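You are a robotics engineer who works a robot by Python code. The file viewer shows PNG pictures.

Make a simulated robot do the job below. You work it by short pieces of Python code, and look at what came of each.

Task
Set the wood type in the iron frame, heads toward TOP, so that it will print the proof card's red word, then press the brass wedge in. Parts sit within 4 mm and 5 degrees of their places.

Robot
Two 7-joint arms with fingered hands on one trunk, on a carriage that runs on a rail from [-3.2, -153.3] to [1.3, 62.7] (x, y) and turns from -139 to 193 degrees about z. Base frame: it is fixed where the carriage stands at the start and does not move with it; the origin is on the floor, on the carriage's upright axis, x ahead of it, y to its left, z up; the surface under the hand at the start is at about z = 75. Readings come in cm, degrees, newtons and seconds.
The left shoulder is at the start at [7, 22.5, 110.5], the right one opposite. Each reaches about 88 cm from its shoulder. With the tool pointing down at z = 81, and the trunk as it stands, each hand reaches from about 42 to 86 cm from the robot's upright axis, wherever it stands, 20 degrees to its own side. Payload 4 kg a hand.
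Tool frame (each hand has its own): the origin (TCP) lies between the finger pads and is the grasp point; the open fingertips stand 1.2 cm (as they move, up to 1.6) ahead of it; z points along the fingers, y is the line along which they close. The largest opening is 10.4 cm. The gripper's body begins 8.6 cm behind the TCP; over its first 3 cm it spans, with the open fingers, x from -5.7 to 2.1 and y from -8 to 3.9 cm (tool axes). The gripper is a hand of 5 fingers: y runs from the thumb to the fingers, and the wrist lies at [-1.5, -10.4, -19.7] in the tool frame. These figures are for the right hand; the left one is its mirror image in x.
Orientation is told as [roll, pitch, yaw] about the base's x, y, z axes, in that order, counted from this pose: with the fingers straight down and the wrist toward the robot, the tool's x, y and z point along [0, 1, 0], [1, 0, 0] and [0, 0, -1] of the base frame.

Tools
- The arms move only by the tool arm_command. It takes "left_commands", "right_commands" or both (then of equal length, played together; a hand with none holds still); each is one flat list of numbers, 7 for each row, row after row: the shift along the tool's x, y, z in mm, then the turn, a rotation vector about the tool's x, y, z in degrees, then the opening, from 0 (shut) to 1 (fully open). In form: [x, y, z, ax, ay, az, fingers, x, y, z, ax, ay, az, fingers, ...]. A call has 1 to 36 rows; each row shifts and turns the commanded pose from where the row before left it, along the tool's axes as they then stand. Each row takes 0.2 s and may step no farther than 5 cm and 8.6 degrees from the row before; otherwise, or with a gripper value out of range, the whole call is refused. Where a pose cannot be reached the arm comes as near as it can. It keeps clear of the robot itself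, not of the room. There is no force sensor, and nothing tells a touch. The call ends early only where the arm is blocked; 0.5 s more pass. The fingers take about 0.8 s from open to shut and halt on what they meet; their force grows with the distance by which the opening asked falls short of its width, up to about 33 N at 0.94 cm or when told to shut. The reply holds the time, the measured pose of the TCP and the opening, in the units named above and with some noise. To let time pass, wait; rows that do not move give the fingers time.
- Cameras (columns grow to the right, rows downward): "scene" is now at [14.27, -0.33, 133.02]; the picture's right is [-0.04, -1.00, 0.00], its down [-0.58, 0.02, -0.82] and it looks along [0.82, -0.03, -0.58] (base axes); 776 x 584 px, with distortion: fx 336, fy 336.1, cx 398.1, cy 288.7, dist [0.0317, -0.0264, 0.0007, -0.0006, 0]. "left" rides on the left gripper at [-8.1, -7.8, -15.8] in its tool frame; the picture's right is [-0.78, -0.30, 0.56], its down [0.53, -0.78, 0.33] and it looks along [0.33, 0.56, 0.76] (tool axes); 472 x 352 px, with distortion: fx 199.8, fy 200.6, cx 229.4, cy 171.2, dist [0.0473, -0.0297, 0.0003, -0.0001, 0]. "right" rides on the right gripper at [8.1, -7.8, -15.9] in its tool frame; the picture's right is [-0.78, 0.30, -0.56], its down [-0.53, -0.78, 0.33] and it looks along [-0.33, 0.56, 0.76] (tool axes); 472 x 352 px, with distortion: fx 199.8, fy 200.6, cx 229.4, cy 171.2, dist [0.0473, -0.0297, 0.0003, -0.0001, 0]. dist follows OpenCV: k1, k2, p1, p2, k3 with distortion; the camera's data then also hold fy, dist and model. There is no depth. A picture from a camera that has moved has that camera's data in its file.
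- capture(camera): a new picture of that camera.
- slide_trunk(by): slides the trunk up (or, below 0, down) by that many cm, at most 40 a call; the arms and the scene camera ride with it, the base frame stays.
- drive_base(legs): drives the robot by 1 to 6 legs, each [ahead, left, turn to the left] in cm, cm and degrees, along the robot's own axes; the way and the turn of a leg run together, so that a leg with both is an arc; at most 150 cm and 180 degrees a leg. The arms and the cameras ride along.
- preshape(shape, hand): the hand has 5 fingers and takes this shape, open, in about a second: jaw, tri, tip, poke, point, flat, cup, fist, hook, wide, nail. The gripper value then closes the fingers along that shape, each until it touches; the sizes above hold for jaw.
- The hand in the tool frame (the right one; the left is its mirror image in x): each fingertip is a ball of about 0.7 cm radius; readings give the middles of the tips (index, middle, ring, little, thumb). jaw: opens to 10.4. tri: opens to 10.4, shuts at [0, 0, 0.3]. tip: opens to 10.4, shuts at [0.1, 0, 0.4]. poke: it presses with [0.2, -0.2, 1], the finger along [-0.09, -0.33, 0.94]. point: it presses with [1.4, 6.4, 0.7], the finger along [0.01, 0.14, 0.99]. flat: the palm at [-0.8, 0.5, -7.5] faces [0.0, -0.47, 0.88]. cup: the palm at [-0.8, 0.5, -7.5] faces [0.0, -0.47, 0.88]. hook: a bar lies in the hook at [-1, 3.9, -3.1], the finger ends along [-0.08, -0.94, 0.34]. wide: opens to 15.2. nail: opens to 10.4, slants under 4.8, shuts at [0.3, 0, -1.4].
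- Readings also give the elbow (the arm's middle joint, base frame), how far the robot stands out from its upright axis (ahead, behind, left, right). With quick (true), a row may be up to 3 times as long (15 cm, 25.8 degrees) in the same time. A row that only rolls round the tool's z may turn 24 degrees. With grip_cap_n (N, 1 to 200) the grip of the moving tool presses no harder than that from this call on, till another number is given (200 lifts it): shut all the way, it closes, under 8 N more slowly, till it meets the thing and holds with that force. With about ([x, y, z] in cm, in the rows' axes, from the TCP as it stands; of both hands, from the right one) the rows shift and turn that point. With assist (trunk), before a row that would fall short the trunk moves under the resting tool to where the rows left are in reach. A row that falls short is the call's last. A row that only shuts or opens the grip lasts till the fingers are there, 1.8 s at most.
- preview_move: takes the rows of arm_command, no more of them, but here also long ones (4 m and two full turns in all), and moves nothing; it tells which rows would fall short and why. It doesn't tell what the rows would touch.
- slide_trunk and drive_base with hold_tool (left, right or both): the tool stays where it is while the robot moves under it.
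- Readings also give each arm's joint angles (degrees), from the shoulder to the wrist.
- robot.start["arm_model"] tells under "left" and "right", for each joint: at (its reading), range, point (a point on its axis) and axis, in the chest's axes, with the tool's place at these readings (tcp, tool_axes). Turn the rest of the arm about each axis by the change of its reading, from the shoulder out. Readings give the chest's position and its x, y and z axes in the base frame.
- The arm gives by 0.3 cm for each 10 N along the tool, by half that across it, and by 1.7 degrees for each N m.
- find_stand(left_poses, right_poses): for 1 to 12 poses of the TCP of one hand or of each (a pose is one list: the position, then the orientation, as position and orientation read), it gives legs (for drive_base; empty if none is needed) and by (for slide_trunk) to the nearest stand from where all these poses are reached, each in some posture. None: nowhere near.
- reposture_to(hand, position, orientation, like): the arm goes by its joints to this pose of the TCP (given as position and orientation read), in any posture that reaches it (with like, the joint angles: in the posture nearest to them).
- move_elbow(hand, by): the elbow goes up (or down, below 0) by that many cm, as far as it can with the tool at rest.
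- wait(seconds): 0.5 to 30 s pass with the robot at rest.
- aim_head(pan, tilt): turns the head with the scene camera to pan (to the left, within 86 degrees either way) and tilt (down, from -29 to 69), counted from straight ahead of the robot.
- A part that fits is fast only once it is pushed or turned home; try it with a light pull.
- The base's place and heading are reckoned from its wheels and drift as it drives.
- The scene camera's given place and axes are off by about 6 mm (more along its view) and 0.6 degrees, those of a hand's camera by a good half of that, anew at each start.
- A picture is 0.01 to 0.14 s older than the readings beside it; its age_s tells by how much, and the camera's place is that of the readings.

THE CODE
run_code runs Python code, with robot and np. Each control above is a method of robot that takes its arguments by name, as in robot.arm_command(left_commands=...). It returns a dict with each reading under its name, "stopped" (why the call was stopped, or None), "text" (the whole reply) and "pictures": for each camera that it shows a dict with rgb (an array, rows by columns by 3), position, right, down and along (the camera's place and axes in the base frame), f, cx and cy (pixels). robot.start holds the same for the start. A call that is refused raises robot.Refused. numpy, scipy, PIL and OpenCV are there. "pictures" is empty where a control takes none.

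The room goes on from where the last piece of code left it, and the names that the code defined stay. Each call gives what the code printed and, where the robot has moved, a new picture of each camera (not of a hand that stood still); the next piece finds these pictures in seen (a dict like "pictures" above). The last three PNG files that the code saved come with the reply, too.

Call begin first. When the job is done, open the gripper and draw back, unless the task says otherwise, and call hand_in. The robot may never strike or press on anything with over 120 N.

Request:
begin()

```text
The code runs in /workdir/runs/start0.
clock: 0.0
left_position: [58.09, 17.24, 104.03]
left_orientation: [0.1, 0.0, -0.1]
left_opening: 10.39
left_shape: jaw
left_fingertips: [[-0.68, 5.77, 0.29], [1.09, 5.91, 0.44], [2.79, 5.99, 0.02], [4.26, 5.77, -1.87], [0.04, -5.92, 0.16]]
left_joint angles: [82.7, 40.3, -56.8, 106.1, 59.1, -99.3, 53.5]
left_elbow: [33.86, 43.18, 108.13]
right_position: [50.72, -22.62, 107.26]
right_orientation: [0.1, 0.0, 0.1]
right_opening: 10.34
right_shape: jaw
right_fingertips: [[0.55, 5.79, 0.37], [-1.12, 5.83, 0.39], [-2.76, 5.93, 0.01], [-4.28, 5.77, -1.9], [-0.01, -5.85, 0.25]]
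right_joint angles: [82.2, 51.7, -48.0, 118.7, -111.4, 105.4, -125.9]
right_elbow: [29.13, -48.17, 108.8]
trunk travel left (down, up): [-60.0, 34.0]
robot x, y, heading: [-0.19, -0.34, -0.0]
stands out: [65.7, 22.8, 84.9, 175.5]
chest position: [0.06, -0.02, 110.46]
chest axes: [[1.0, 0.0, 0.0], [0.0, 1.0, 0.0], [0.0, 0.0, 1.0]]
head pan, tilt: [-2.1, 35.2]
at 0 s; pictures: scene, right, left
```

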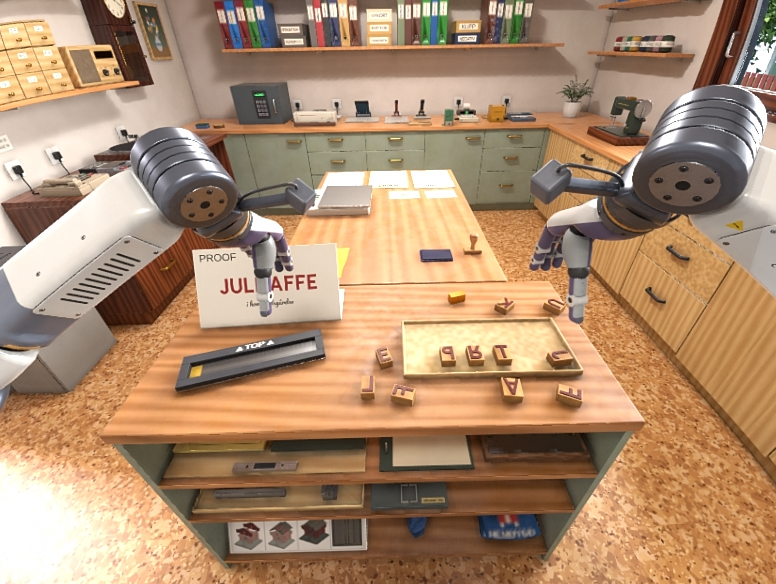

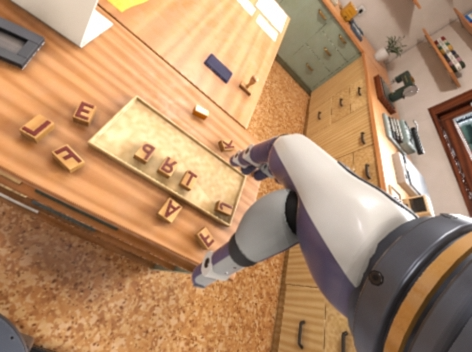

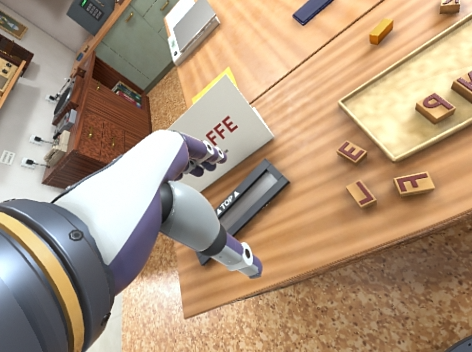

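```python
import cv2, os
from PIL import Image
print(os.getcwd())
print(robot.start.keys())
for k,v in robot.start['pictures'].items():
    print(k,{a:(b if a!='rgb' else b.shape) for a,b in v.items()})
print(robot.start['arm_model'])
def zoom(pic,box,s,name):
    im=pic['rgb'] if isinstance(pic,dict) else pic
    x0,y0,x1,y1=box
    c=im[y0:y1,x0:x1]
    c=cv2.resize(c,None,fx=s,fy=s,interpolation=cv2.INTER_CUBIC)
    Image.fromarray(c).save(name)
P=robot.start['pictures']
zoom(P['scene'],(340,270,620,430),5,'a.png')
zoom(P['scene'],(160,230,380,410),5,'b.png')
```

```text
/workdir/runs/start0
dict_keys(['stopped', 'text', 'clock', 'left_position', 'left_orientation', 'left_opening', 'left_shape', 'left_fingertips', 'left_joint angles', 'left_elbow', 'right_position', 'right_orientation', 'right_opening', 'right_shape', 'right_fingertips', 'right_joint angles', 'right_elbow', 'trunk travel left (down, up)', 'robot x, y, heading', 'stands out', 'chest position', 'chest axes', 'head pan, tilt', 'pictures', 'arm_model'])
scene {'position': array([ 14.27,  -0.33, 133.02]), 'right': array([-0.0361, -0.9993,  0.    ]), 'down': array([-0.5756,  0.0208, -0.8174]), 'along': array([ 0.8169, -0.0295, -0.576 ]), 'f': 336.0, 'cx': 398.1, 'cy': 288.7, 'fy': 336.1, 'dist': array([ 0.0317, -0.0264,  0.0007, -0.0006,  0.    ]), 'model': 'radial', 'age_s': 0.129, 'rgb': (584, 776, 3)}
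right {'position': array([ 42.8 , -14.67, 123.02]), 'right': array([ 0.2966, -0.7755,  0.5574]), 'down': array([-0.7764, -0.5356, -0.332 ]), 'along': array([ 0.5561, -0.3343, -0.761 ]), 'f': 199.8, 'cx': 229.4, 'cy': 171.2, 'fy': 200.6, 'dist': array([ 0.0473, -0.0297,  0.0003, -0.0001,  0.    ]), 'model': 'radial', 'age_s': 0.12, 'rgb': (352, 472, 3)}
left {'position': array([ 50.3 ,   9.25, 119.73]), 'right': array([-0.2948, -0.7771, -0.556 ]), 'down': array([-0.7776,  0.5334, -0.3331]), 'along': array([ 0.5554,  0.3341, -0.7615]), 'f': 199.8, 'cx': 229.4, 'cy': 171.2, 'fy': 200.6, 'dist': array([ 0.0473, -0.0297,  0.0003, -0.0001,  0.    ]), 'model': 'radial', 'age_s': 0.109, 'rgb': (352, 472, 3)}
{'left': {'at': [82.72, 40.33, -56.8, 106.12, 59.08, -99.3, 53.46], 'range': [[-66.0, 170.0], [-23.0, 147.0], [-147.0, 147.0], [2.0, 144.0], [-164.0, 164.0], [-115.0, 115.0], [-172.0, 172.0]], 'point': [[7.0, 15.5, 0.0], [7.0, 22.5, 0.0], [14.71, 29.1, -0.99], [33.92, 43.23, -2.34], [39.53, 36.0, 2.68], [47.64, 18.76, 13.19], [50.95, 18.76, 8.79]], 'axis': [[0.0, -1.0, 0.0], [0.1268, 0.0, 0.9919], [-0.7561, -0.6472, 0.0966], [0.2455, -0.4174, -0.8749], [-0.3728, 0.7925, -0.4827], [-0.6415, -0.5959, -0.4831], [-0.6014, -0.0003, 0.799]], 'slides': [False, False, False, False, False, False, False], 'tcp': [58.07, 17.26, -6.54], 'tool_axes': [[-0.0007, 1.0, -0.0002], [1.0, 0.0007, -0.0005], [-0.0005, -0.0002, -1.0]]}, 'right': {'at': [82.2, 51.7, -47.99, 118.74, -111.42, 105.44, -125.86], 'range': [[-66.0, 170.0], [-23.0, 147.0], [-147.0, 147.0], [2.0, 144.0], [-164.0, 164.0], [-115.0, 115.0], [-172.0, 172.0]], 'point': [[7.0, -15.5, 0.0], [7.0, -22.5, 0.0], [13.26, -30.51, -0.86], [29.21, -48.26, -1.69], [33.91, -41.2, 4.38], [40.24, -24.2, 16.4], [43.55, -24.2, 12.01]], 'axis':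 [[0.0, -1.0, 0.0], [-0.1357, 0.0, -0.9908], [0.6141, -0.7847, -0.0841], [-0.4196, -0.4149, 0.8074], [0.2908, 0.7811, 0.5525], [-0.6472, 0.5859, -0.4877], [0.6019, 0.0, -0.7986]], 'slides': [False, False, False, False, False, False, False], 'tcp': [50.69, -22.7, -3.32], 'tool_axes': [[0.0001, 1.0, 0.0001], [1.0, -0.0001, 0.0001], [0.0001, 0.0001, -1.0]]}}
at 0 s; pictures: a.png, b.png
```

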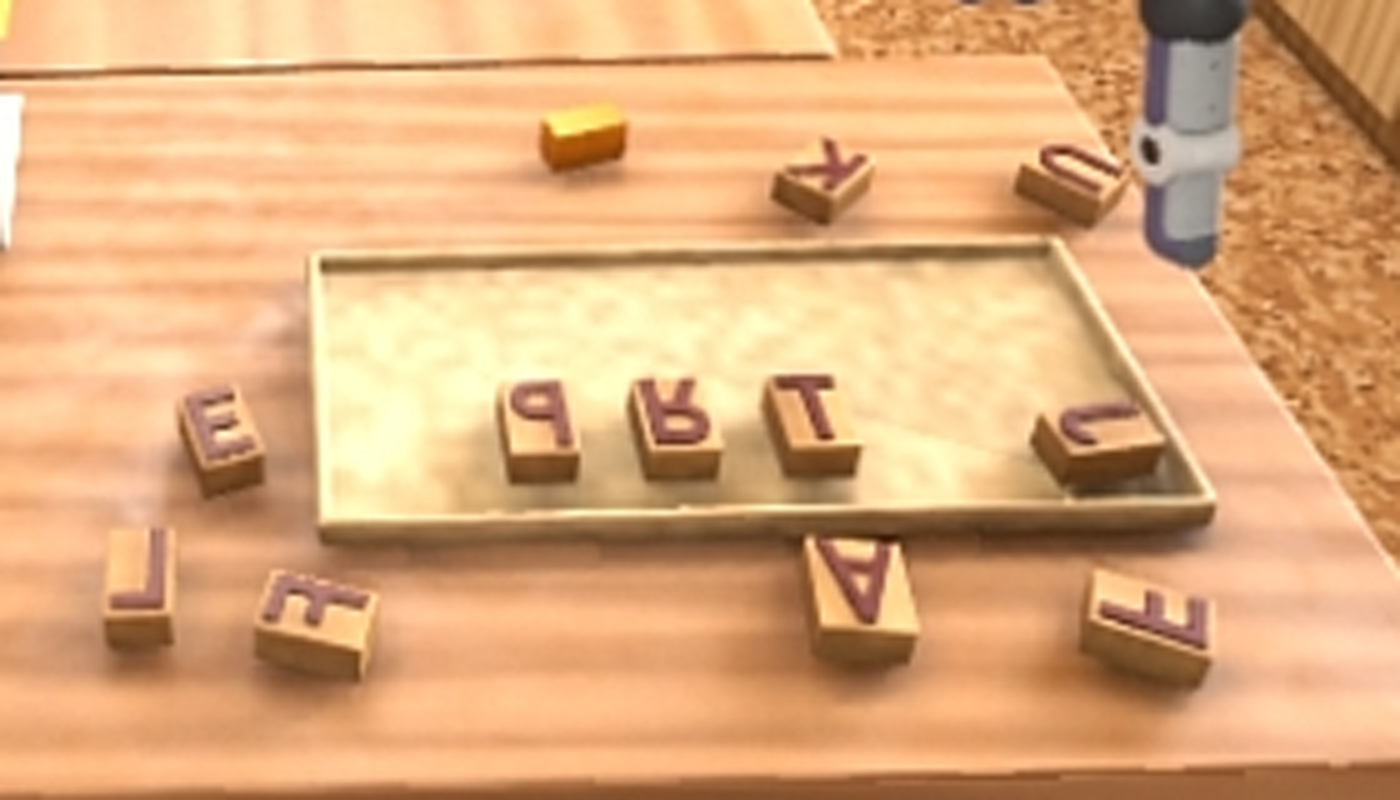

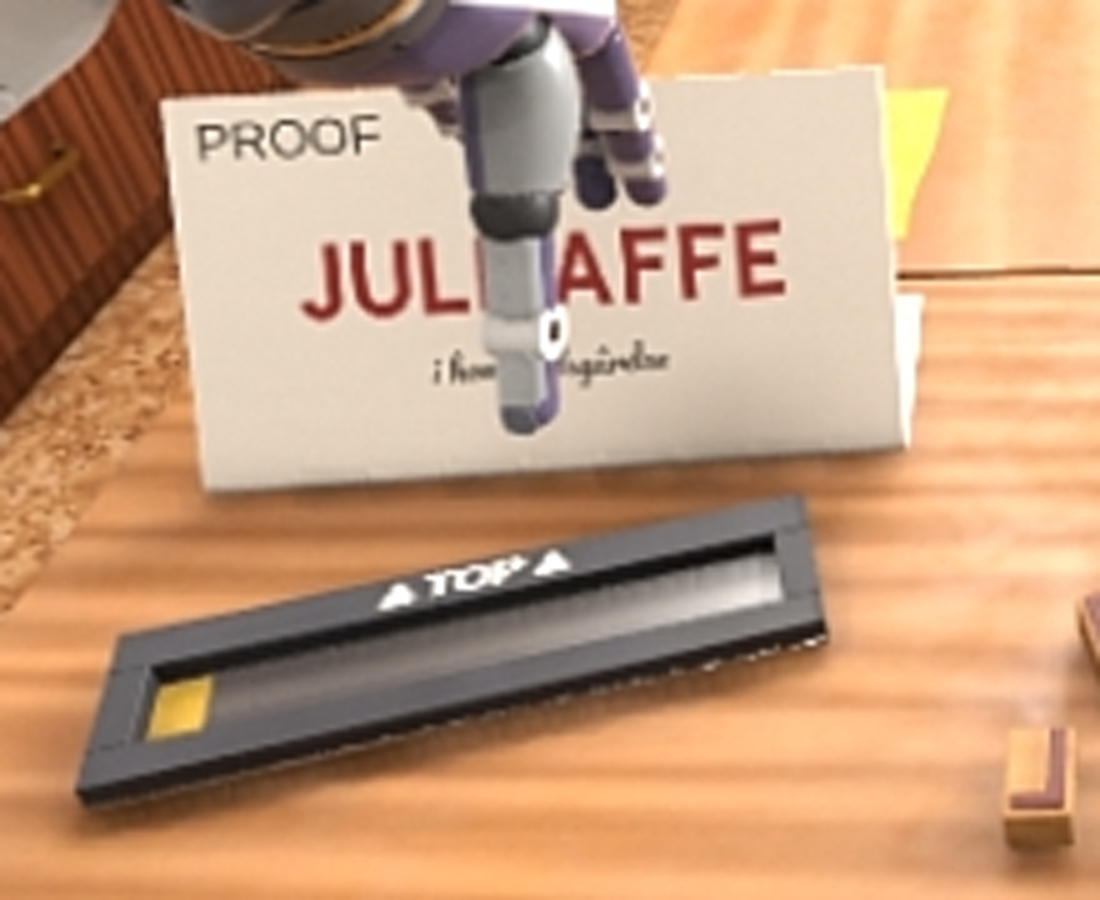

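```python
from scipy.spatial.transform import Rotation as Rot
def Kmat(p): return np.array([[p['f'],0,p['cx']],[0,p.get('fy',p['f']),p['cy']],[0,0,1.]])
def Rcam(p):
    R=np.array([p['right'],p['down'],p['along']],float)
    u,s,vt=np.linalg.svd(R); return u@vt
def ray(p,uv):
    uv=np.array(uv,float).reshape(-1,1,2)
    n=cv2.undistortPointsIter(uv,Kmat(p),np.array(p['dist'],float),None,None,(3,50,1e-9)).reshape(-1,2)
    d=np.c_[n,np.ones(len(n))]@Rcam(p)
    return d/np.linalg.norm(d,axis=1,keepdims=True)
def onz(p,uv,z):
    d=ray(p,uv); o=np.array(p['position'],float)
    t=(z-o[2])/d[:,2]
    return o+d*t[:,None]
def proj(p,X):
    X=np.array(X,float).reshape(-1,3)
    c=(X-np.array(p['position']))@Rcam(p).T
    x=c[:,0]/c[:,2]; y=c[:,1]/c[:,2]
    k1,k2,p1,p2,k3=p['dist']
    r2=x*x+y*y
    f=1+k1*r2+k2*r2**2+k3*r2**3
    xd=x*f+2*p1*x*y+p2*(r2+2*x*x); yd=y*f+p1*(r2+2*y*y)+2*p2*x*y
    u=xd*p['f']+p['cx']; v=yd*p.get('fy',p['f'])+p['cy']
    bad=(c[:,2]<=0)|(r2>3.2)
    u[bad]=-1e4; v[bad]=-1e4
    return np.c_[u,v]
def topview(p,xr,yr,z,s,name=None,grid=5):
    # up = +x, right = -y
    H=int((xr[1]-xr[0])*s); W=int((yr[1]-yr[0])*s)
    xs=xr[1]-(np.arange(H)+.5)/s; ys=yr[1]-(np.arange(W)+.5)/s
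    X,Y=np.meshgrid(xs,ys,indexing='ij')
    uv=proj(p,np.c_[X.ravel(),Y.ravel(),np.full(X.size,z)]).astype(np.float32)
    im=cv2.remap(p['rgb'],uv[:,0].reshape(H,W),uv[:,1].reshape(H,W),cv2.INTER_CUBIC)
    im=np.ascontiguousarray(im)
    if grid:
        for x in np.arange(np.ceil(xr[0]/grid)*grid,xr[1],grid):
            r=int((xr[1]-x)*s); cv2.line(im,(0,r),(12,r),(0,255,255),1); cv2.putText(im,'%g'%x,(14,r+4),0,.4,(0,0,255),1)
            for y in np.arange(np.ceil(yr[0]/grid)*grid,yr[1],grid):
                cv2.drawMarker(im,(int((yr[1]-y)*s),r),(0,255,255),cv2.MARKER_CROSS,5,1)
        for y in np.arange(np.ceil(yr[0]/grid)*grid,yr[1],grid):
            c=int((yr[1]-y)*s); cv2.line(im,(c,0),(c,12),(0,255,255),1); cv2.putText(im,'%g'%y,(c-10,24),0,.4,(0,0,255),1)
    if name: Image.fromarray(im).save(name)
    return im
def tri(obs):
    A=np.zeros((3,3)); b=np.zeros(3)
    for p,uv in obs:
        d=ray(p,uv)[0]; M=np.eye(3)-np.outer(d,d); A+=M; b+=M@np.array(p['position'])
    X=np.linalg.solve(A,b)
    return X,[np.round(proj(p,X)[0]-uv,1).tolist() for p,uv in obs]
topview(P['scene'],(38,90),(-55,55),77,14,'a.png');
topview(P['left'],(38,90),(-55,55),77,14,'b.png');
topview(P['right'],(38,90),(-55,55),77,14,'c.png');
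```

```text
at 0 s; pictures: a.png, b.png, c.png
```

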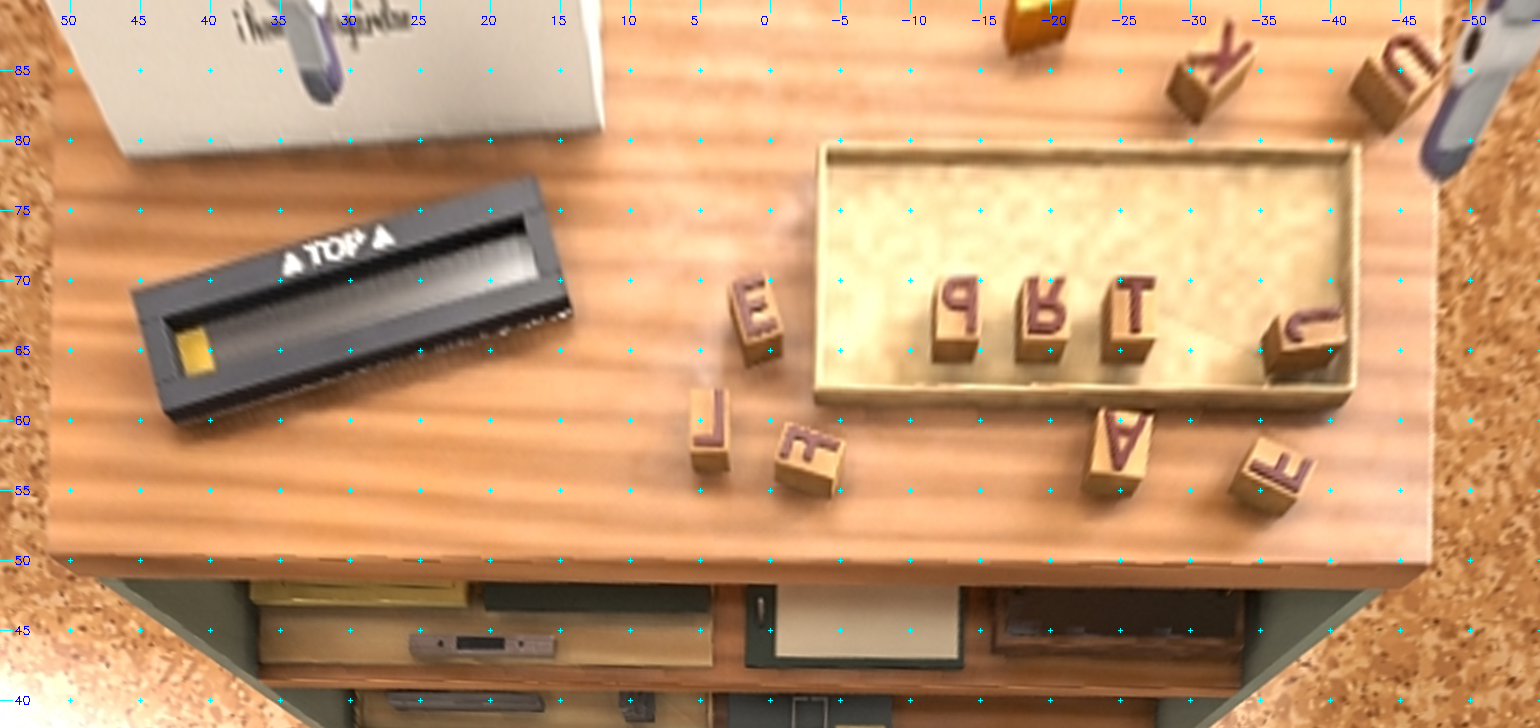

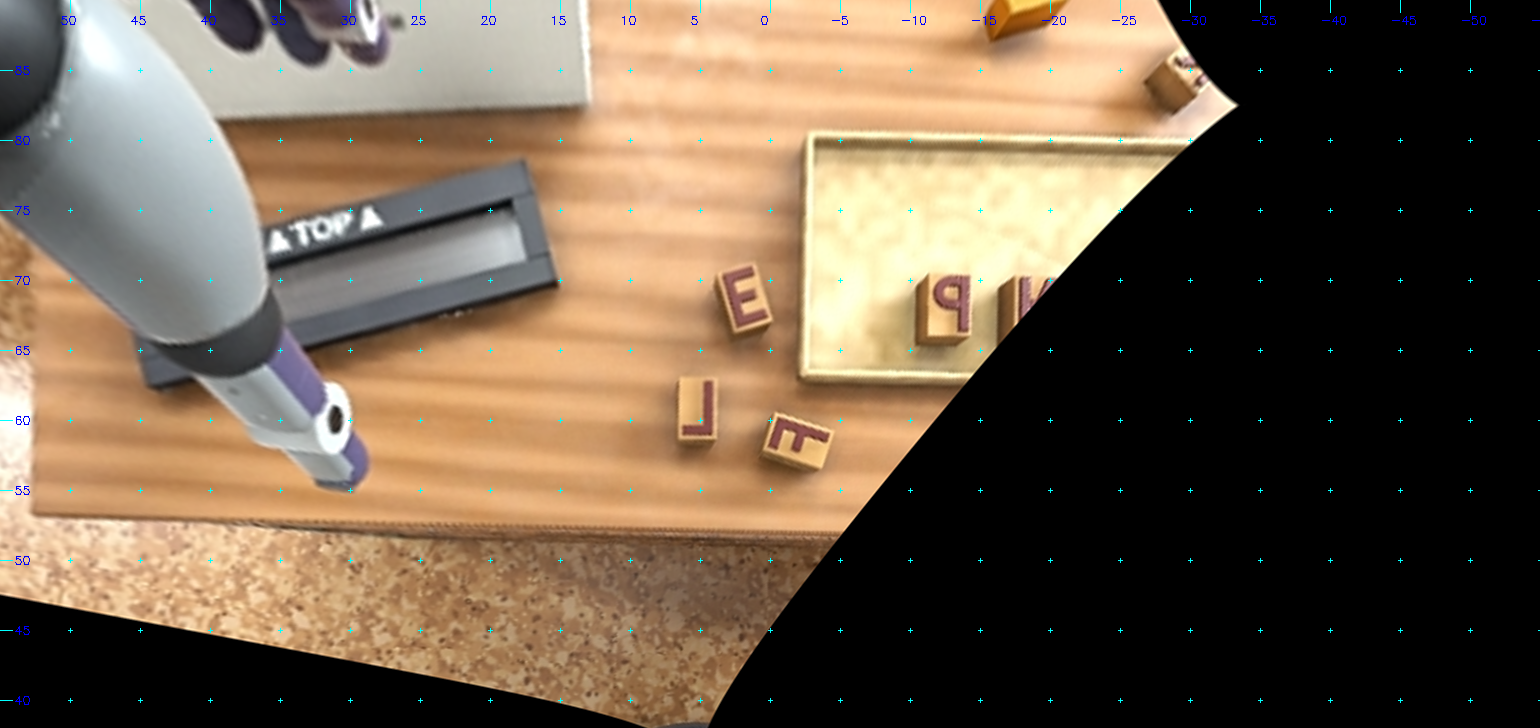

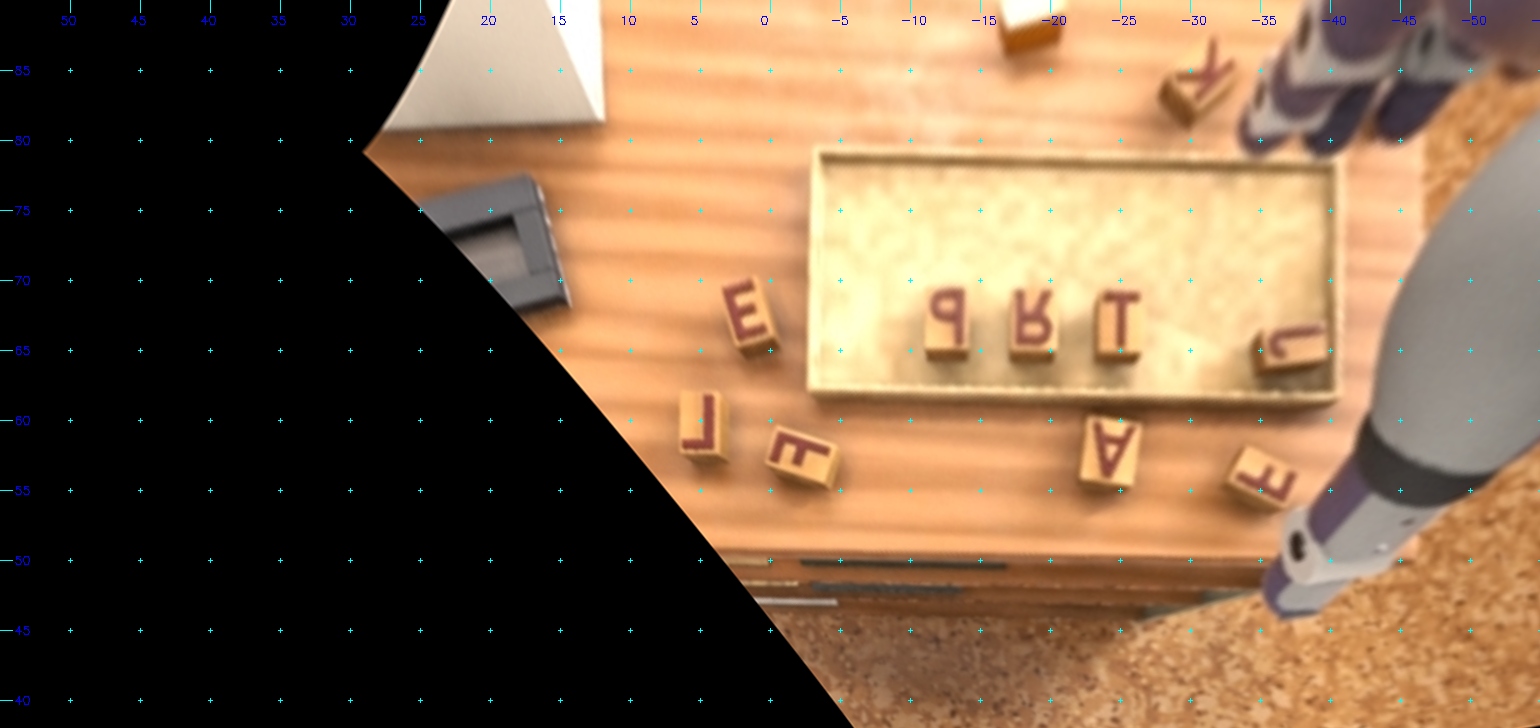

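```python
import time, pickle
R0=np.array([[0,1,0],[1,0,0],[0,0,-1.]]).T
def Rof(o): return Rot.from_euler('xyz',o,degrees=True).as_matrix()@R0
def Oof(R): return Rot.from_matrix(R@R0.T).as_euler('xyz',degrees=True)
last=dict(robot.start)
def upd(r):
    global last
    for k,v in r.items():
        if k not in('pictures',): last[k]=v
    return r
def meas(h,r=None):
    r=r or last
    return np.array(r[h+'_position'],float),Rof(r[h+'_orientation'])
r=robot.capture(camera='right')
print(r.keys()); print(r['text'])
print({a:b for a,b in r['pictures']['right'].items() if a!='rgb'})
AM=robot.start['arm_model']
def fk(h,q):
    m=AM[h]; T=np.eye(4); pts=[]; axs=[]
    for i in range(7):
        a=np.array(m['axis'][i]); a=a/np.linalg.norm(a); p=np.array(m['point'][i])
        pts.append(T[:3,:3]@p+T[:3,3]); axs.append(T[:3,:3]@a)
        Ri=Rot.from_rotvec(a*np.radians(q[i]-m['at'][i])).as_matrix()
        Ti=np.eye(4); Ti[:3,:3]=Ri; Ti[:3,3]=p-Ri@p
        T=T@Ti
    return T[:3,:3]@np.array(m['tcp'])+T[:3,3], T[:3,:3]@np.array(m['tool_axes']).T, np.array(pts), np.array(axs)
print(fk('right',AM['right']['at'])[:2])
print([m for m in dir(robot) if not m.startswith('_')])
print(os.cpu_count())
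```

```text
dict_keys(['stopped', 'text', 'taken', 'pictures'])
taken
{'position': array([ 42.8 , -14.67, 123.02]), 'right': array([ 0.2966, -0.7755,  0.5574]), 'down': array([-0.7764, -0.5356, -0.332 ]), 'along': array([ 0.5561, -0.3343, -0.761 ]), 'f': 199.8, 'cx': 229.4, 'cy': 171.2, 'fy': 200.6, 'dist': array([ 0.0473, -0.0297,  0.0003, -0.0001,  0.    ]), 'model': 'radial', 'age_s': 0.12}
(array([ 50.69, -22.7 ,  -3.32]), array([[ 1.e-04,  1.e+00,  1.e-04],
       [ 1.e+00, -1.e-04,  1.e-04],
       [ 1.e-04,  1.e-04, -1.e+00]]))
['Refused', 'start']
2
at 0 s; pictures: none, as the robot has not moved
```

```python
cmd={h:list(meas(h)) for h in('left','right')}
grip={'left':1.0,'right':1.0}
PICS=[]   # (tag, cam, pic, tcp pos, tcp R)
def mkrows(p,R,way,g0):
    rows=[]
    for w in way:
        p1=np.array(w[0],float) if w[0] is not None else p.copy()
        R1=w[1] if w[1] is not None else R
        if np.ndim(R1)==1: R1=Rof(R1)
        g1=w[2] if len(w)>2 and w[2] is not None else g0
        st=w[3] if len(w)>3 else 3.5
        sa=w[4] if len(w)>4 else 7.5
        rv=Rot.from_matrix(R.T@R1).as_rotvec()
        n=int(max(1,np.ceil(np.linalg.norm(p1-p)/st-1e-6),np.ceil(np.degrees(np.linalg.norm(rv))/sa-1e-6)))
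        dp=(p1-p)/n; dR=Rot.from_rotvec(rv/n).as_matrix()
        for i in range(n):
            rows.append(list(R.T@dp*10)+list(np.degrees(rv/n))+[float(g1)])
            R=R@dR; p=p+dp
        g0=g1
    return rows,p,R,g0
def short(r,h):
    return '%s pos %s ori %s open %s q %s stopped=%s'%(h,r[h+'_position'],r[h+'_orientation'],r[h+'_opening'],r[h+'_joint angles'],r['stopped'])
def go(h,way,verbose=True,**kw):
    p,R=cmd[h]
    rows,p1,R1,g1=mkrows(p,R,way,grip[h])
    for i in range(0,len(rows),36):
        ch=rows[i:i+36]
        r=upd(robot.arm_command(**{h+'_commands':[float(x) for row in ch for x in row]},**kw))
        grip[h]=ch[-1][6]
        if r['stopped']:
            print('STOPPED',r['text']); cmd[h]=list(meas(h)); raise RuntimeError('stopped')
    cmd[h]=[p1,R1]
    pm,Rm=meas(h)
    e=pm-p1; ea=np.degrees(Rot.from_matrix(Rm@R1.T).as_rotvec())
    if verbose: print(short(r,h),'err',e.round(2),ea.round(1))
    if np.linalg.norm(e)>1.0 or np.linalg.norm(ea)>4:
        print('LARGE ERR',r['text']); raise RuntimeError('short')
    return r
def prev(h,way):
    p,R=cmd[h]
    rows,_,_,_=mkrows(p,R,[tuple(w[:3])+(None,)*(3-len(w[:3]))+(15,25) for w in way],grip[h])
    r=robot.preview_move(**{h+'_commands':[float(x) for row in rows for x in row]})
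    return r['text']
r=go('left',[([58,4,104],[0,0,0])])
print(r['text'])
print(r['pictures'].keys())
```

```text
left pos [57.96, 4.02, 104.04] ori [0.1, 0.0, 0.0] open 10.39 q [85.7, 21.0, -62.3, 99.4, 53.0, -103.8, 64.2] stopped=None err [-0.04  0.02  0.04] [ 0.1 -0.   0. ]
clock: 1.5
left_position: [57.96, 4.02, 104.04]
left_orientation: [0.1, 0.0, 0.0]
left_opening: 10.39
left_shape: jaw
left_fingertips: [[-0.68, 5.77, 0.29], [1.09, 5.91, 0.44], [2.79, 5.99, 0.02], [4.26, 5.77, -1.87], [0.04, -5.92, 0.16]]
left_joint angles: [85.7, 21.0, -62.3, 99.4, 53.0, -103.8, 64.2]
left_elbow: [39.4, 33.23, 109.43]
right_position: [50.71, -22.63, 107.16]
right_orientation: [0.1, 0.0, 0.1]
right_opening: 10.34
right_shape: jaw
right_fingertips: [[0.55, 5.79, 0.37], [-1.12, 5.83, 0.39], [-2.76, 5.93, 0.01], [-4.28, 5.77, -1.9], [-0.01, -5.85, 0.25]]
right_joint angles: [81.5, 52.0, -48.2, 119.2, -111.8, 104.9, -125.7]
right_elbow: [29.1, -48.28, 109.01]
left joints allow a turn about the tool's z of: [150.0, -120.0]
trunk travel left (down, up): [-60.0, 34.0]
robot x, y, heading: [-0.19, -0.33, -0.0]
stands out: [65.6, 22.8, 84.9, 175.5]
chest position: [-0.05, -0.08, 111.1]
chest axes: [[1.0, 0.0001, 0.0], [-0.0001, 1.0, -0.0006], [0.0, 0.0006, 1.0]]
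head pan, tilt: [-2.1, 35.2]
dict_keys([])
at 2 s; pictures: scene, left
```

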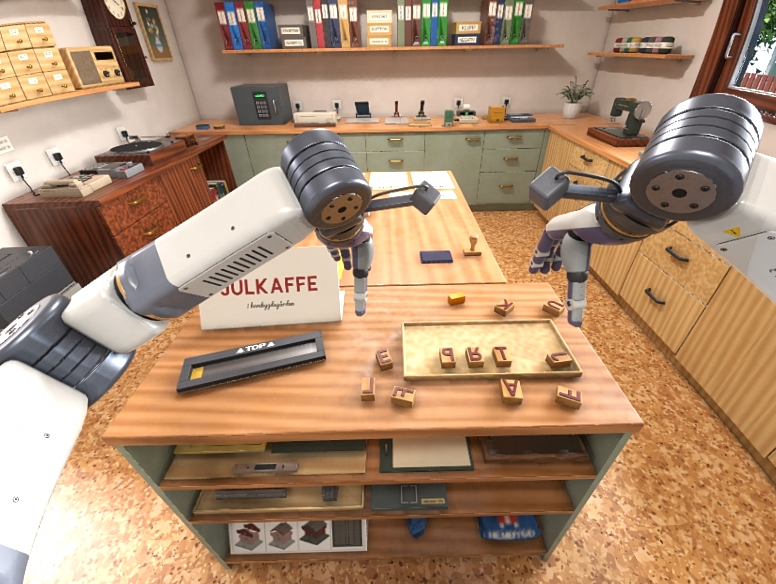

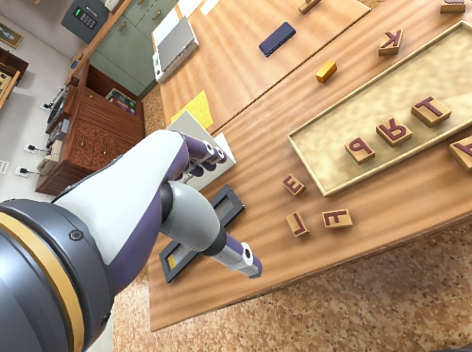

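```python
def snap(h,tag=None,wait=0.0):
    if wait: upd(robot.wait(seconds=wait))
    p=robot.capture(camera=h)['pictures'][h]
    p=dict(p); p['cam']=h; p['tag']=tag
    if h!='scene': p['tcp']=meas(h); p['cmd']=[cmd[h][0].copy(),cmd[h][1].copy()]
    p['id']=len(PICS); PICS.append(p); return p
def sheet(ps,name,cols=3,s=1):
    ims=[cv2.resize(p['rgb'] if isinstance(p,dict) else p,None,fx=s,fy=s,interpolation=cv2.INTER_CUBIC) for p in ps]
    for im,p in zip(ims,ps):
        if isinstance(p,dict): cv2.putText(im,str(p.get('id')),(5,20),0,.7,(0,255,0),2)
    while len(ims)%cols: ims.append(np.zeros_like(ims[0]))
    Image.fromarray(np.vstack([np.hstack(ims[i:i+cols]) for i in range(0,len(ims),cols)])).save(name)
snap('scene','s0'); snap('left','cal'); snap('right','cal')
poses=[([60,6,90],[0,0,0]),([62,12,88],[0,0,-35]),([62,20,88],[0,0,-70]),([62,22,88],[0,0,10]),([63,32,87],[0,0,-25]),([60,42,88],[0,0,15])]
for p in poses: print(prev('left',[p]))
```

```text
every row is in reach
left fingertips at the last pose, as now bent (base frame): [[65.8, 5.4, 89.6], [65.9, 7.1, 89.5], [66.0, 8.8, 89.9], [65.7, 10.3, 91.8], [54.1, 6.0, 89.8]]
every row is in reach
left fingertips at the last pose, as now bent (base frame): [[66.4, 8.2, 87.6], [67.5, 9.5, 87.5], [68.5, 10.9, 87.9], [69.1, 12.3, 89.8], [57.1, 15.4, 87.7]]
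every row is in reach
left fingertips at the last pose, as now bent (base frame): [[63.4, 14.4, 87.6], [65.0, 14.8, 87.5], [66.7, 15.3, 87.9], [68.0, 16.1, 89.8], [59.9, 25.5, 87.7]]
every row is in reach
left fingertips at the last pose, as now bent (base frame): [[67.8, 22.4, 87.6], [67.6, 24.1, 87.5], [67.4, 25.8, 87.9], [66.8, 27.2, 89.8], [56.2, 21.0, 87.7]]
every row is in reach
left fingertips at the last pose, as now bent (base frame): [[68.0, 29.0, 86.6], [68.8, 30.5, 86.5], [69.6, 32.0, 86.9], [69.9, 33.5, 88.8], [57.6, 34.5, 86.7]]
every row is in reach
left fingertips at the last pose, as now bent (base frame): [[65.7, 42.9, 87.6], [65.3, 44.6, 87.5], [65.0, 46.3, 87.9], [64.3, 47.6, 89.8], [54.2, 40.5, 87.7]]
at 2 s; pictures: scene
```

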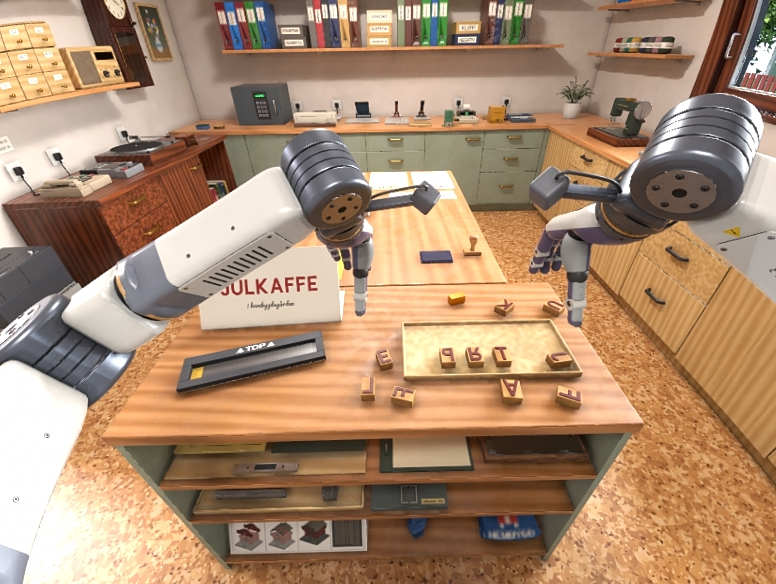

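```python
r=upd(robot.preshape(shape='tri',hand='left')); print(r['left_fingertips'],r['left_opening'])
ps=[]
for p in poses:
    go('left',[p]); ps.append(snap('left','cal',0.5))
sheet(ps,'a.png')
```

```text
[[-0.86, 5.78, 0.32], [0.94, 5.92, 0.35], [2.55, -0.85, -5.38], [3.64, -0.92, -5.52], [0.04, -5.92, 0.16]] 10.22
left pos [60.03, 5.9, 90.14] ori [0.1, 0.1, -0.1] open 10.22 q [72.5, 26.3, -69.5, 100.9, 42.1, -90.3, 65.3] stopped=None err [ 0.03 -0.1   0.14] [ 0.1  0.1 -0.1]
left pos [62.1, 11.93, 88.08] ori [0.1, -0.3, -35.1] open 10.22 q [70.2, 39.3, -67.2, 95.2, 64.5, -65.2, 17.7] stopped=None err [ 0.1  -0.07  0.08] [-0.1 -0.3 -0.1]
left pos [62.08, 19.69, 87.97] ori [-0.1, -0.2, -70.2] open 10.22 q [68.9, 42.8, -60.7, 78.6, 96.0, -72.3, -41.6] stopped=None err [ 0.08 -0.31 -0.03] [-0.2  0.  -0.2]
left pos [61.94, 22.07, 88.0] ori [-0.2, -0.3, 10.1] open 10.22 q [68.2, 45.7, -66.5, 102.5, 44.1, -82.3, 61.9] stopped=None err [-0.06  0.07 -0.  ] [-0.1 -0.3  0.1]
left pos [62.77, 32.1, 86.92] ori [-0.1, 0.1, -24.9] open 10.22 q [66.3, 59.1, -63.7, 89.7, 76.5, -58.6, 2.6] stopped=None err [-0.23  0.1  -0.08] [-0.   0.1  0.1]
left pos [59.96, 41.99, 87.9] ori [-0.5, -0.1, 15.3] open 10.22 q [64.3, 68.6, -63.4, 97.9, 55.3, -66.5, 47.1] stopped=None err [-0.04 -0.01 -0.1 ] [-0.5 -0.2  0.3]
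at 16 s; pictures: scene, left, a.png
```

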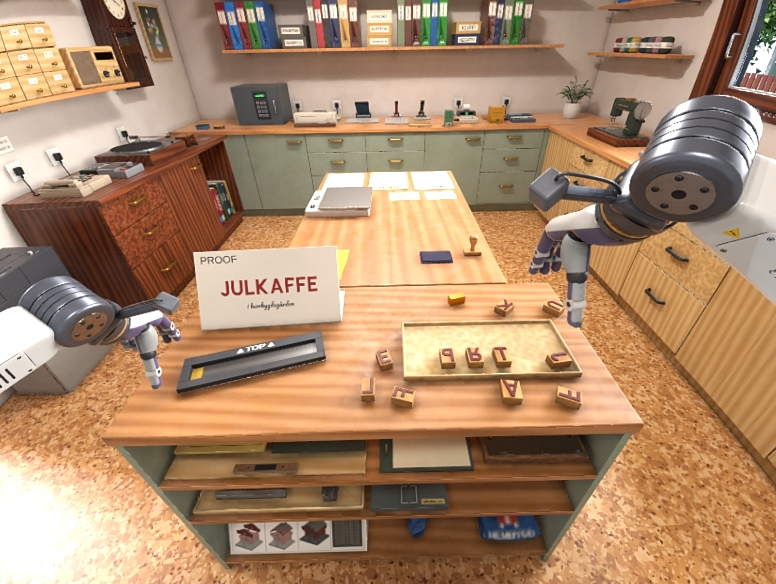

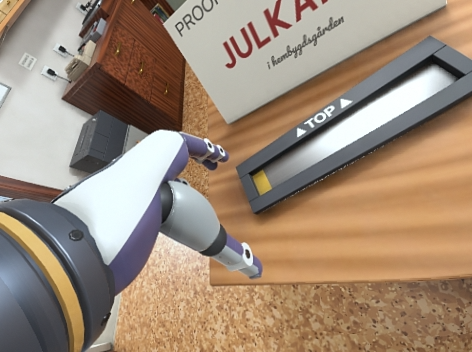

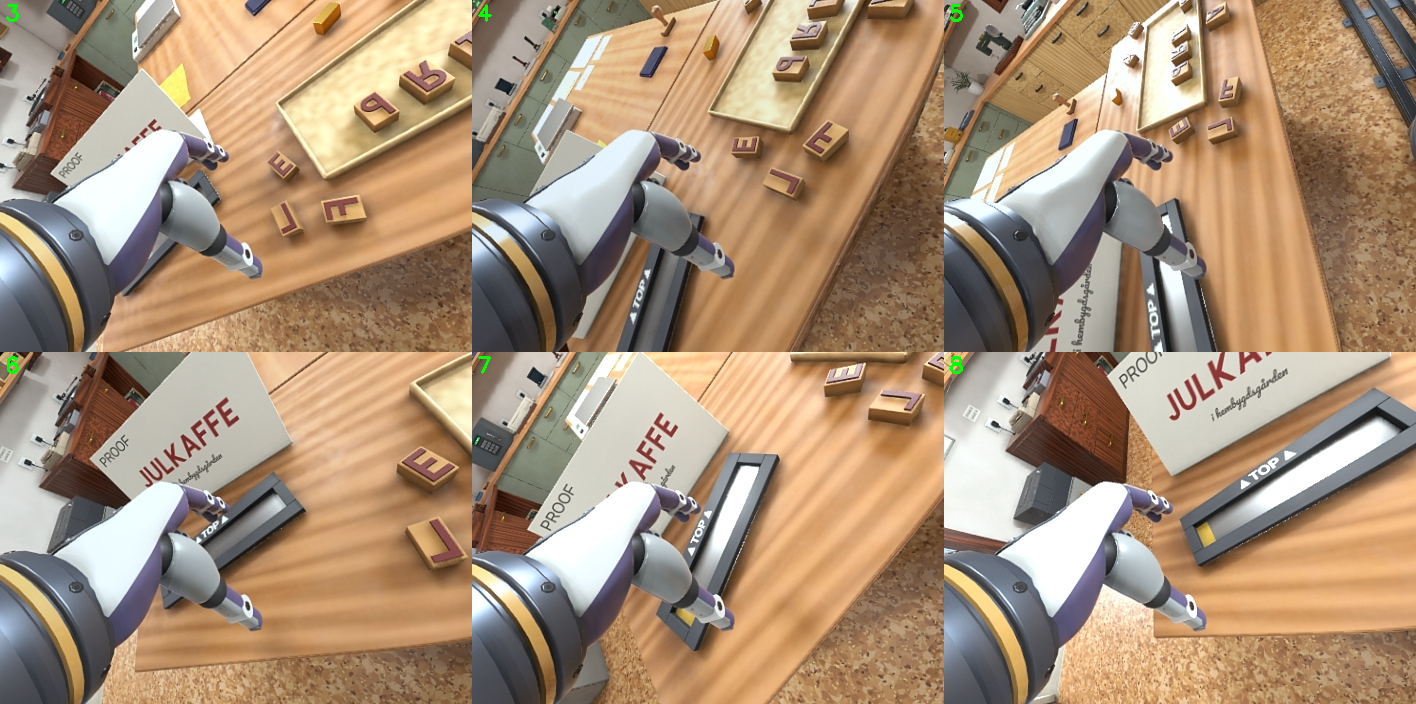

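```python
poses=[([63,46,84],[0,0,15]),([64,38,83],[0,0,15]),([66,30,83],[0,0,15]),([66,24,83],[0,0,15]),([64,24,85],[0,0,50]),([60,30,86],[20,-20,15]),([62,30,86],[-20,15,-10]),([62,12,85],[0,0,20]),([62,8,85],[15,15,-15]),([60,20,100],[0,0,0])]
for p in poses: print(prev('left',[p]).split('\n')[0])
```

```text
every row is in reach
every row is in reach
every row is in reach
every row is in reach
every row is in reach
every row is in reach
every row is in reach
every row is in reach
every row is in reach
every row is in reach
at 16 s; pictures: scene
```

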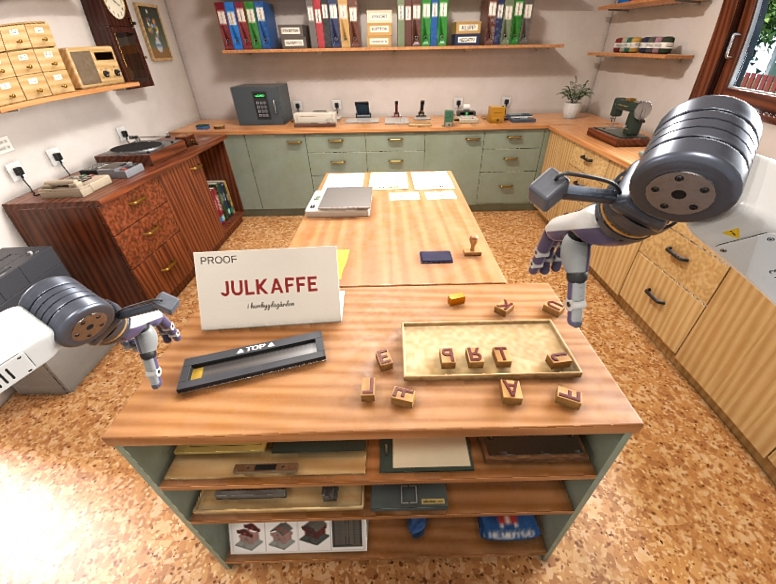

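```python
ps=[]
for p in poses:
    go('left',[p]); ps.append(snap('left','cal',0.5))
sheet(ps,'a.png')
```

```text
left pos [63.08, 45.88, 84.35] ori [-0.2, 0.1, 15.0] open 10.22 q [63.5, 65.5, -64.4, 85.8, 57.3, -59.9, 38.8] stopped=None err [ 0.08 -0.12  0.35] [-0.2  0.   0. ]
left pos [63.99, 38.03, 82.85] ori [-0.1, 0.0, 15.1] open 10.22 q [62.7, 58.8, -65.0, 91.0, 48.9, -65.6, 49.9] stopped=None err [-0.01  0.03 -0.15] [-0.1 -0.   0.1]
left pos [65.84, 30.0, 82.92] ori [-0.1, 0.0, 15.2] open 10.22 q [65.0, 48.8, -66.9, 90.5, 43.5, -72.0, 57.0] stopped=None err [-0.16  0.   -0.08] [-0.1 -0.   0.2]
left pos [65.74, 23.97, 82.66] ori [-0.1, 0.0, 15.1] open 10.22 q [65.8, 42.2, -68.9, 91.4, 39.9, -76.4, 63.0] stopped=None err [-0.26 -0.03 -0.34] [-0.1 -0.   0.1]
left pos [63.96, 23.99, 84.87] ori [-0.2, 0.1, 50.3] open 10.22 q [68.1, 34.3, -67.5, 89.5, 34.3, -103.4, 93.0] stopped=None err [-0.04 -0.01 -0.13] [-0.2 -0.1  0.3]
left pos [59.94, 29.85, 85.87] ori [19.8, -20.1, 14.9] open 10.22 q [69.5, 51.2, -82.8, 113.0, 15.0, -92.4, 73.4] stopped=None err [-0.06 -0.15 -0.13] [-0.2 -0.1 -0.2]
left pos [61.91, 29.88, 86.04] ori [-19.9, 14.8, -9.9] open 10.22 q [70.8, 54.0, -67.5, 78.4, 89.3, -68.4, 19.0] stopped=None err [-0.09 -0.12  0.04] [ 0.1 -0.2  0.1]
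left pos [61.75, 12.07, 85.06] ori [0.0, -0.2, 20.2] open 10.22 q [76.8, 30.8, -82.2, 97.6, 41.8, -89.4, 85.5] stopped=None err [-0.25  0.07  0.06] [ 0.1 -0.2  0.2]
left pos [61.9, 7.91, 84.93] ori [15.2, 15.0, -15.1] open 10.22 q [81.8, 21.1, -85.4, 83.2, 57.3, -84.3, 41.0] stopped=None err [-0.1  -0.09 -0.07] [ 0.2 -0.1 -0.2]
left pos [60.07, 19.6, 99.82] ori [-0.4, 0.1, 0.2] open 10.22 q [87.7, 46.9, -71.4, 104.4, 62.3, -85.4, 54.6] stopped=None err [ 0.07 -0.4  -0.18] [-0.4  0.1  0.2]
at 35 s; pictures: scene, left, a.png
```

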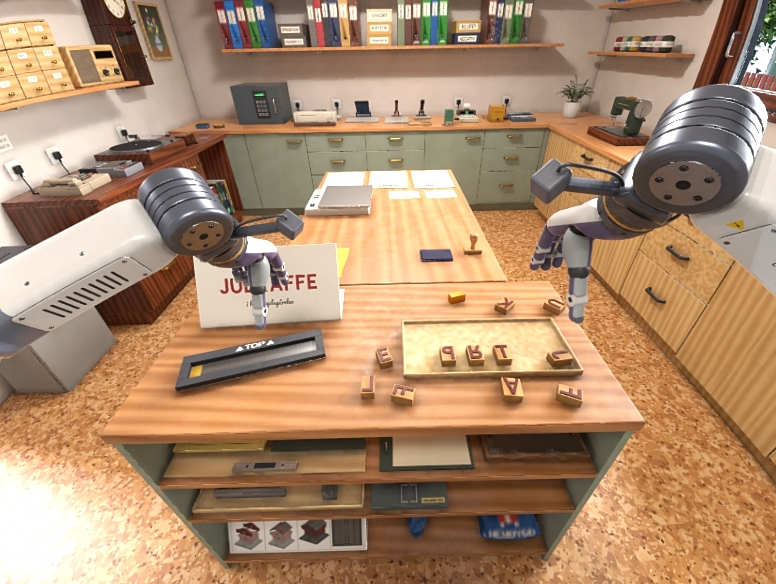

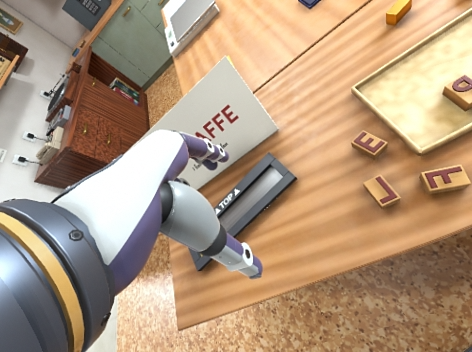

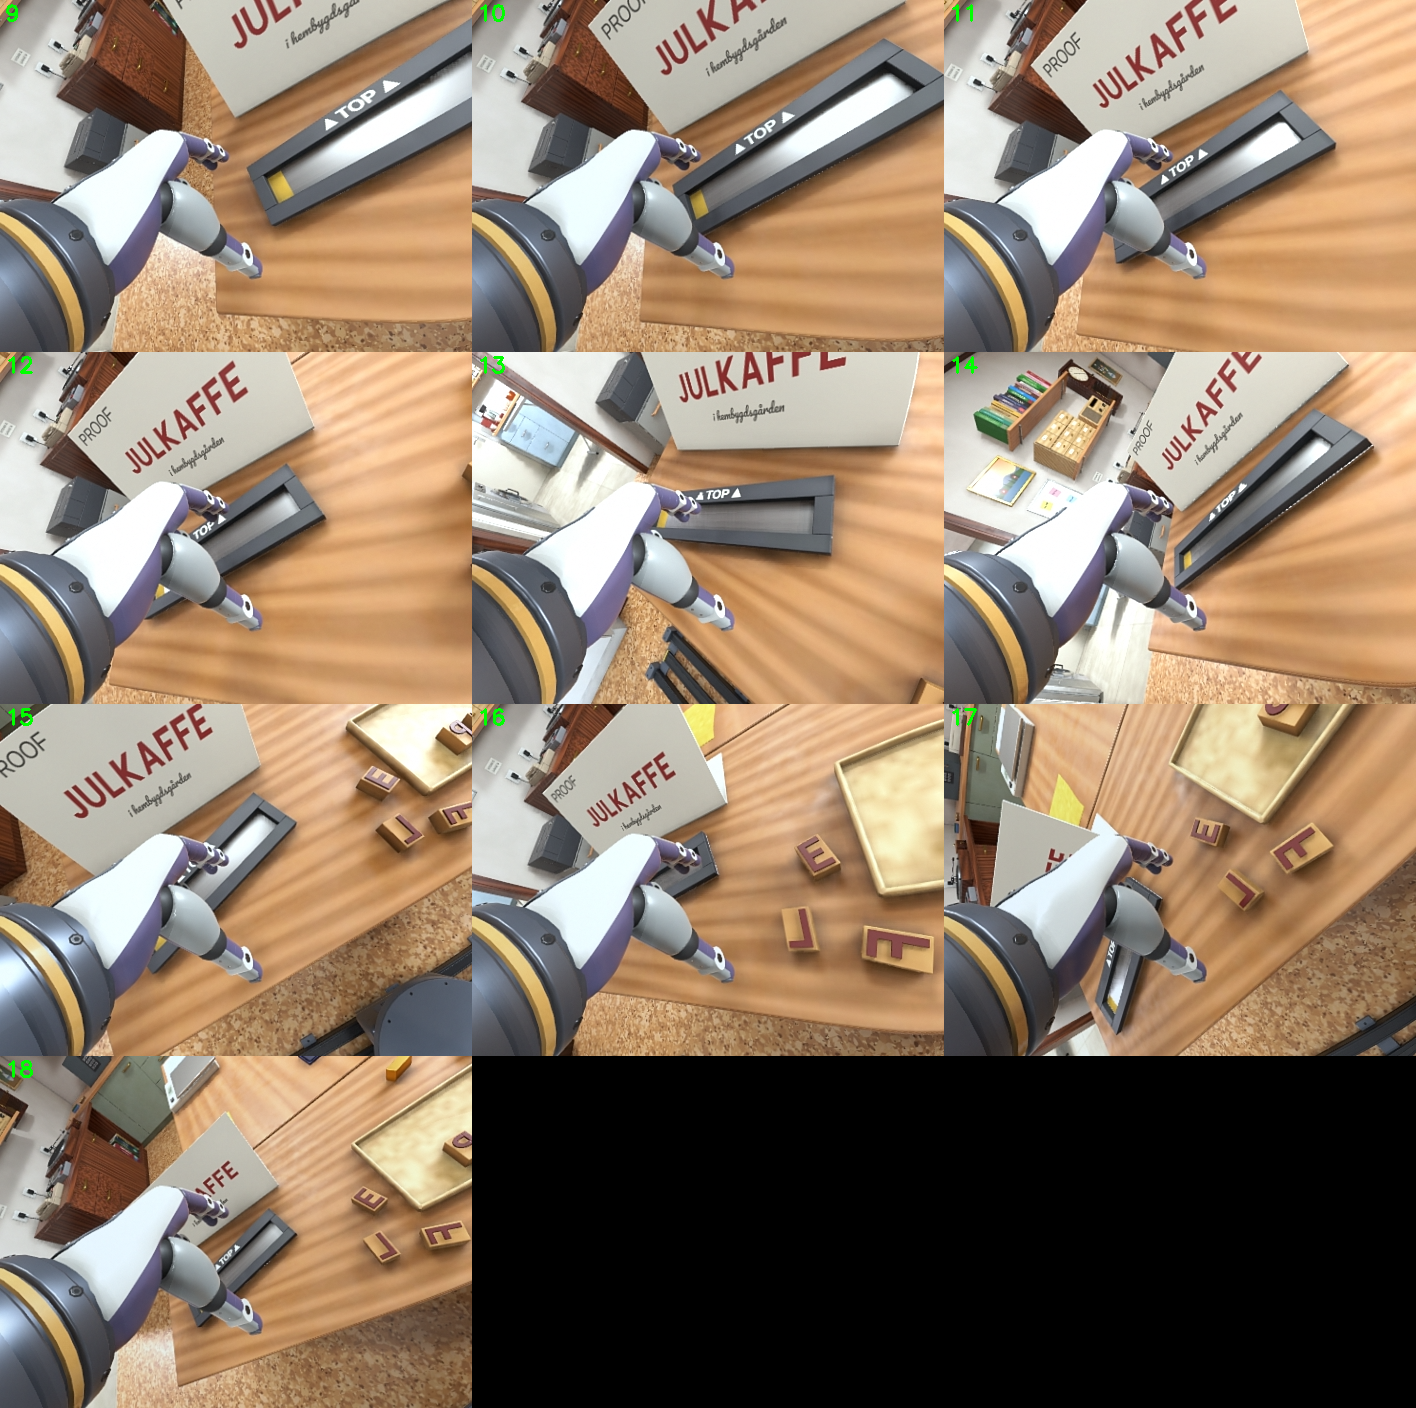

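```python
go('left',[([55,40,100],[0,0,0])])
r=upd(robot.preshape(shape='tri',hand='right')); print(r['right_fingertips'],r['right_opening'])
posesR=[([56,-28,95],[0,0,0]),([58,-38,86],[0,0,0]),([66,-42,86],[0,0,-20]),([76,-44,88],[0,-15,-20]),([80,-30,88],[0,-20,0]),([82,-20,88],[0,-20,10]),([72,-16,88],[0,0,40]),([64,-8,86],[0,0,30]),([62,-6,86],[0,0,-15]),([62,4,86],[-15,-15,20]),([60,-26,86],[15,10,20]),([62,-26,86],[0,0,70])]
for p in posesR: print(prev('right',[p]).split('\n')[0])
```

```text
left pos [55.02, 39.93, 99.64] ori [-0.3, 0.1, 0.0] open 10.22 q [81.0, 76.0, -64.6, 106.0, 74.7, -74.2, 29.9] stopped=None err [ 0.02 -0.07 -0.36] [-0.3  0.1  0. ]
[[0.89, 5.84, 0.25], [-0.93, 5.9, 0.46], [-2.51, -0.65, -5.21], [-3.64, -0.96, -5.57], [-0.01, -5.85, 0.25]] 10.19
every row is in reach
every row is in reach
every row is in reach
every row is in reach
every row is in reach
every row is in reach
right hand would fall short: row 2 (row 2: joint 7 at its end (1 is at the shoulder); short by 5.5 cm and 8.0 degrees; another posture of the arm reaches the last pose; with assist the robot looks for a place from which the rows are in reach)
every row is in reach
every row is in reach
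every row is in reach
every row is in reach
right hand would fall short: row 2, 3 (row 2: joint 7 at its end (1 is at the shoulder); short by 4.0 cm and 12.0 degrees; another posture of the arm reaches the last pose; with assist the robot looks for a place from which the rows are in reach)
at 37 s; pictures: scene, left
```

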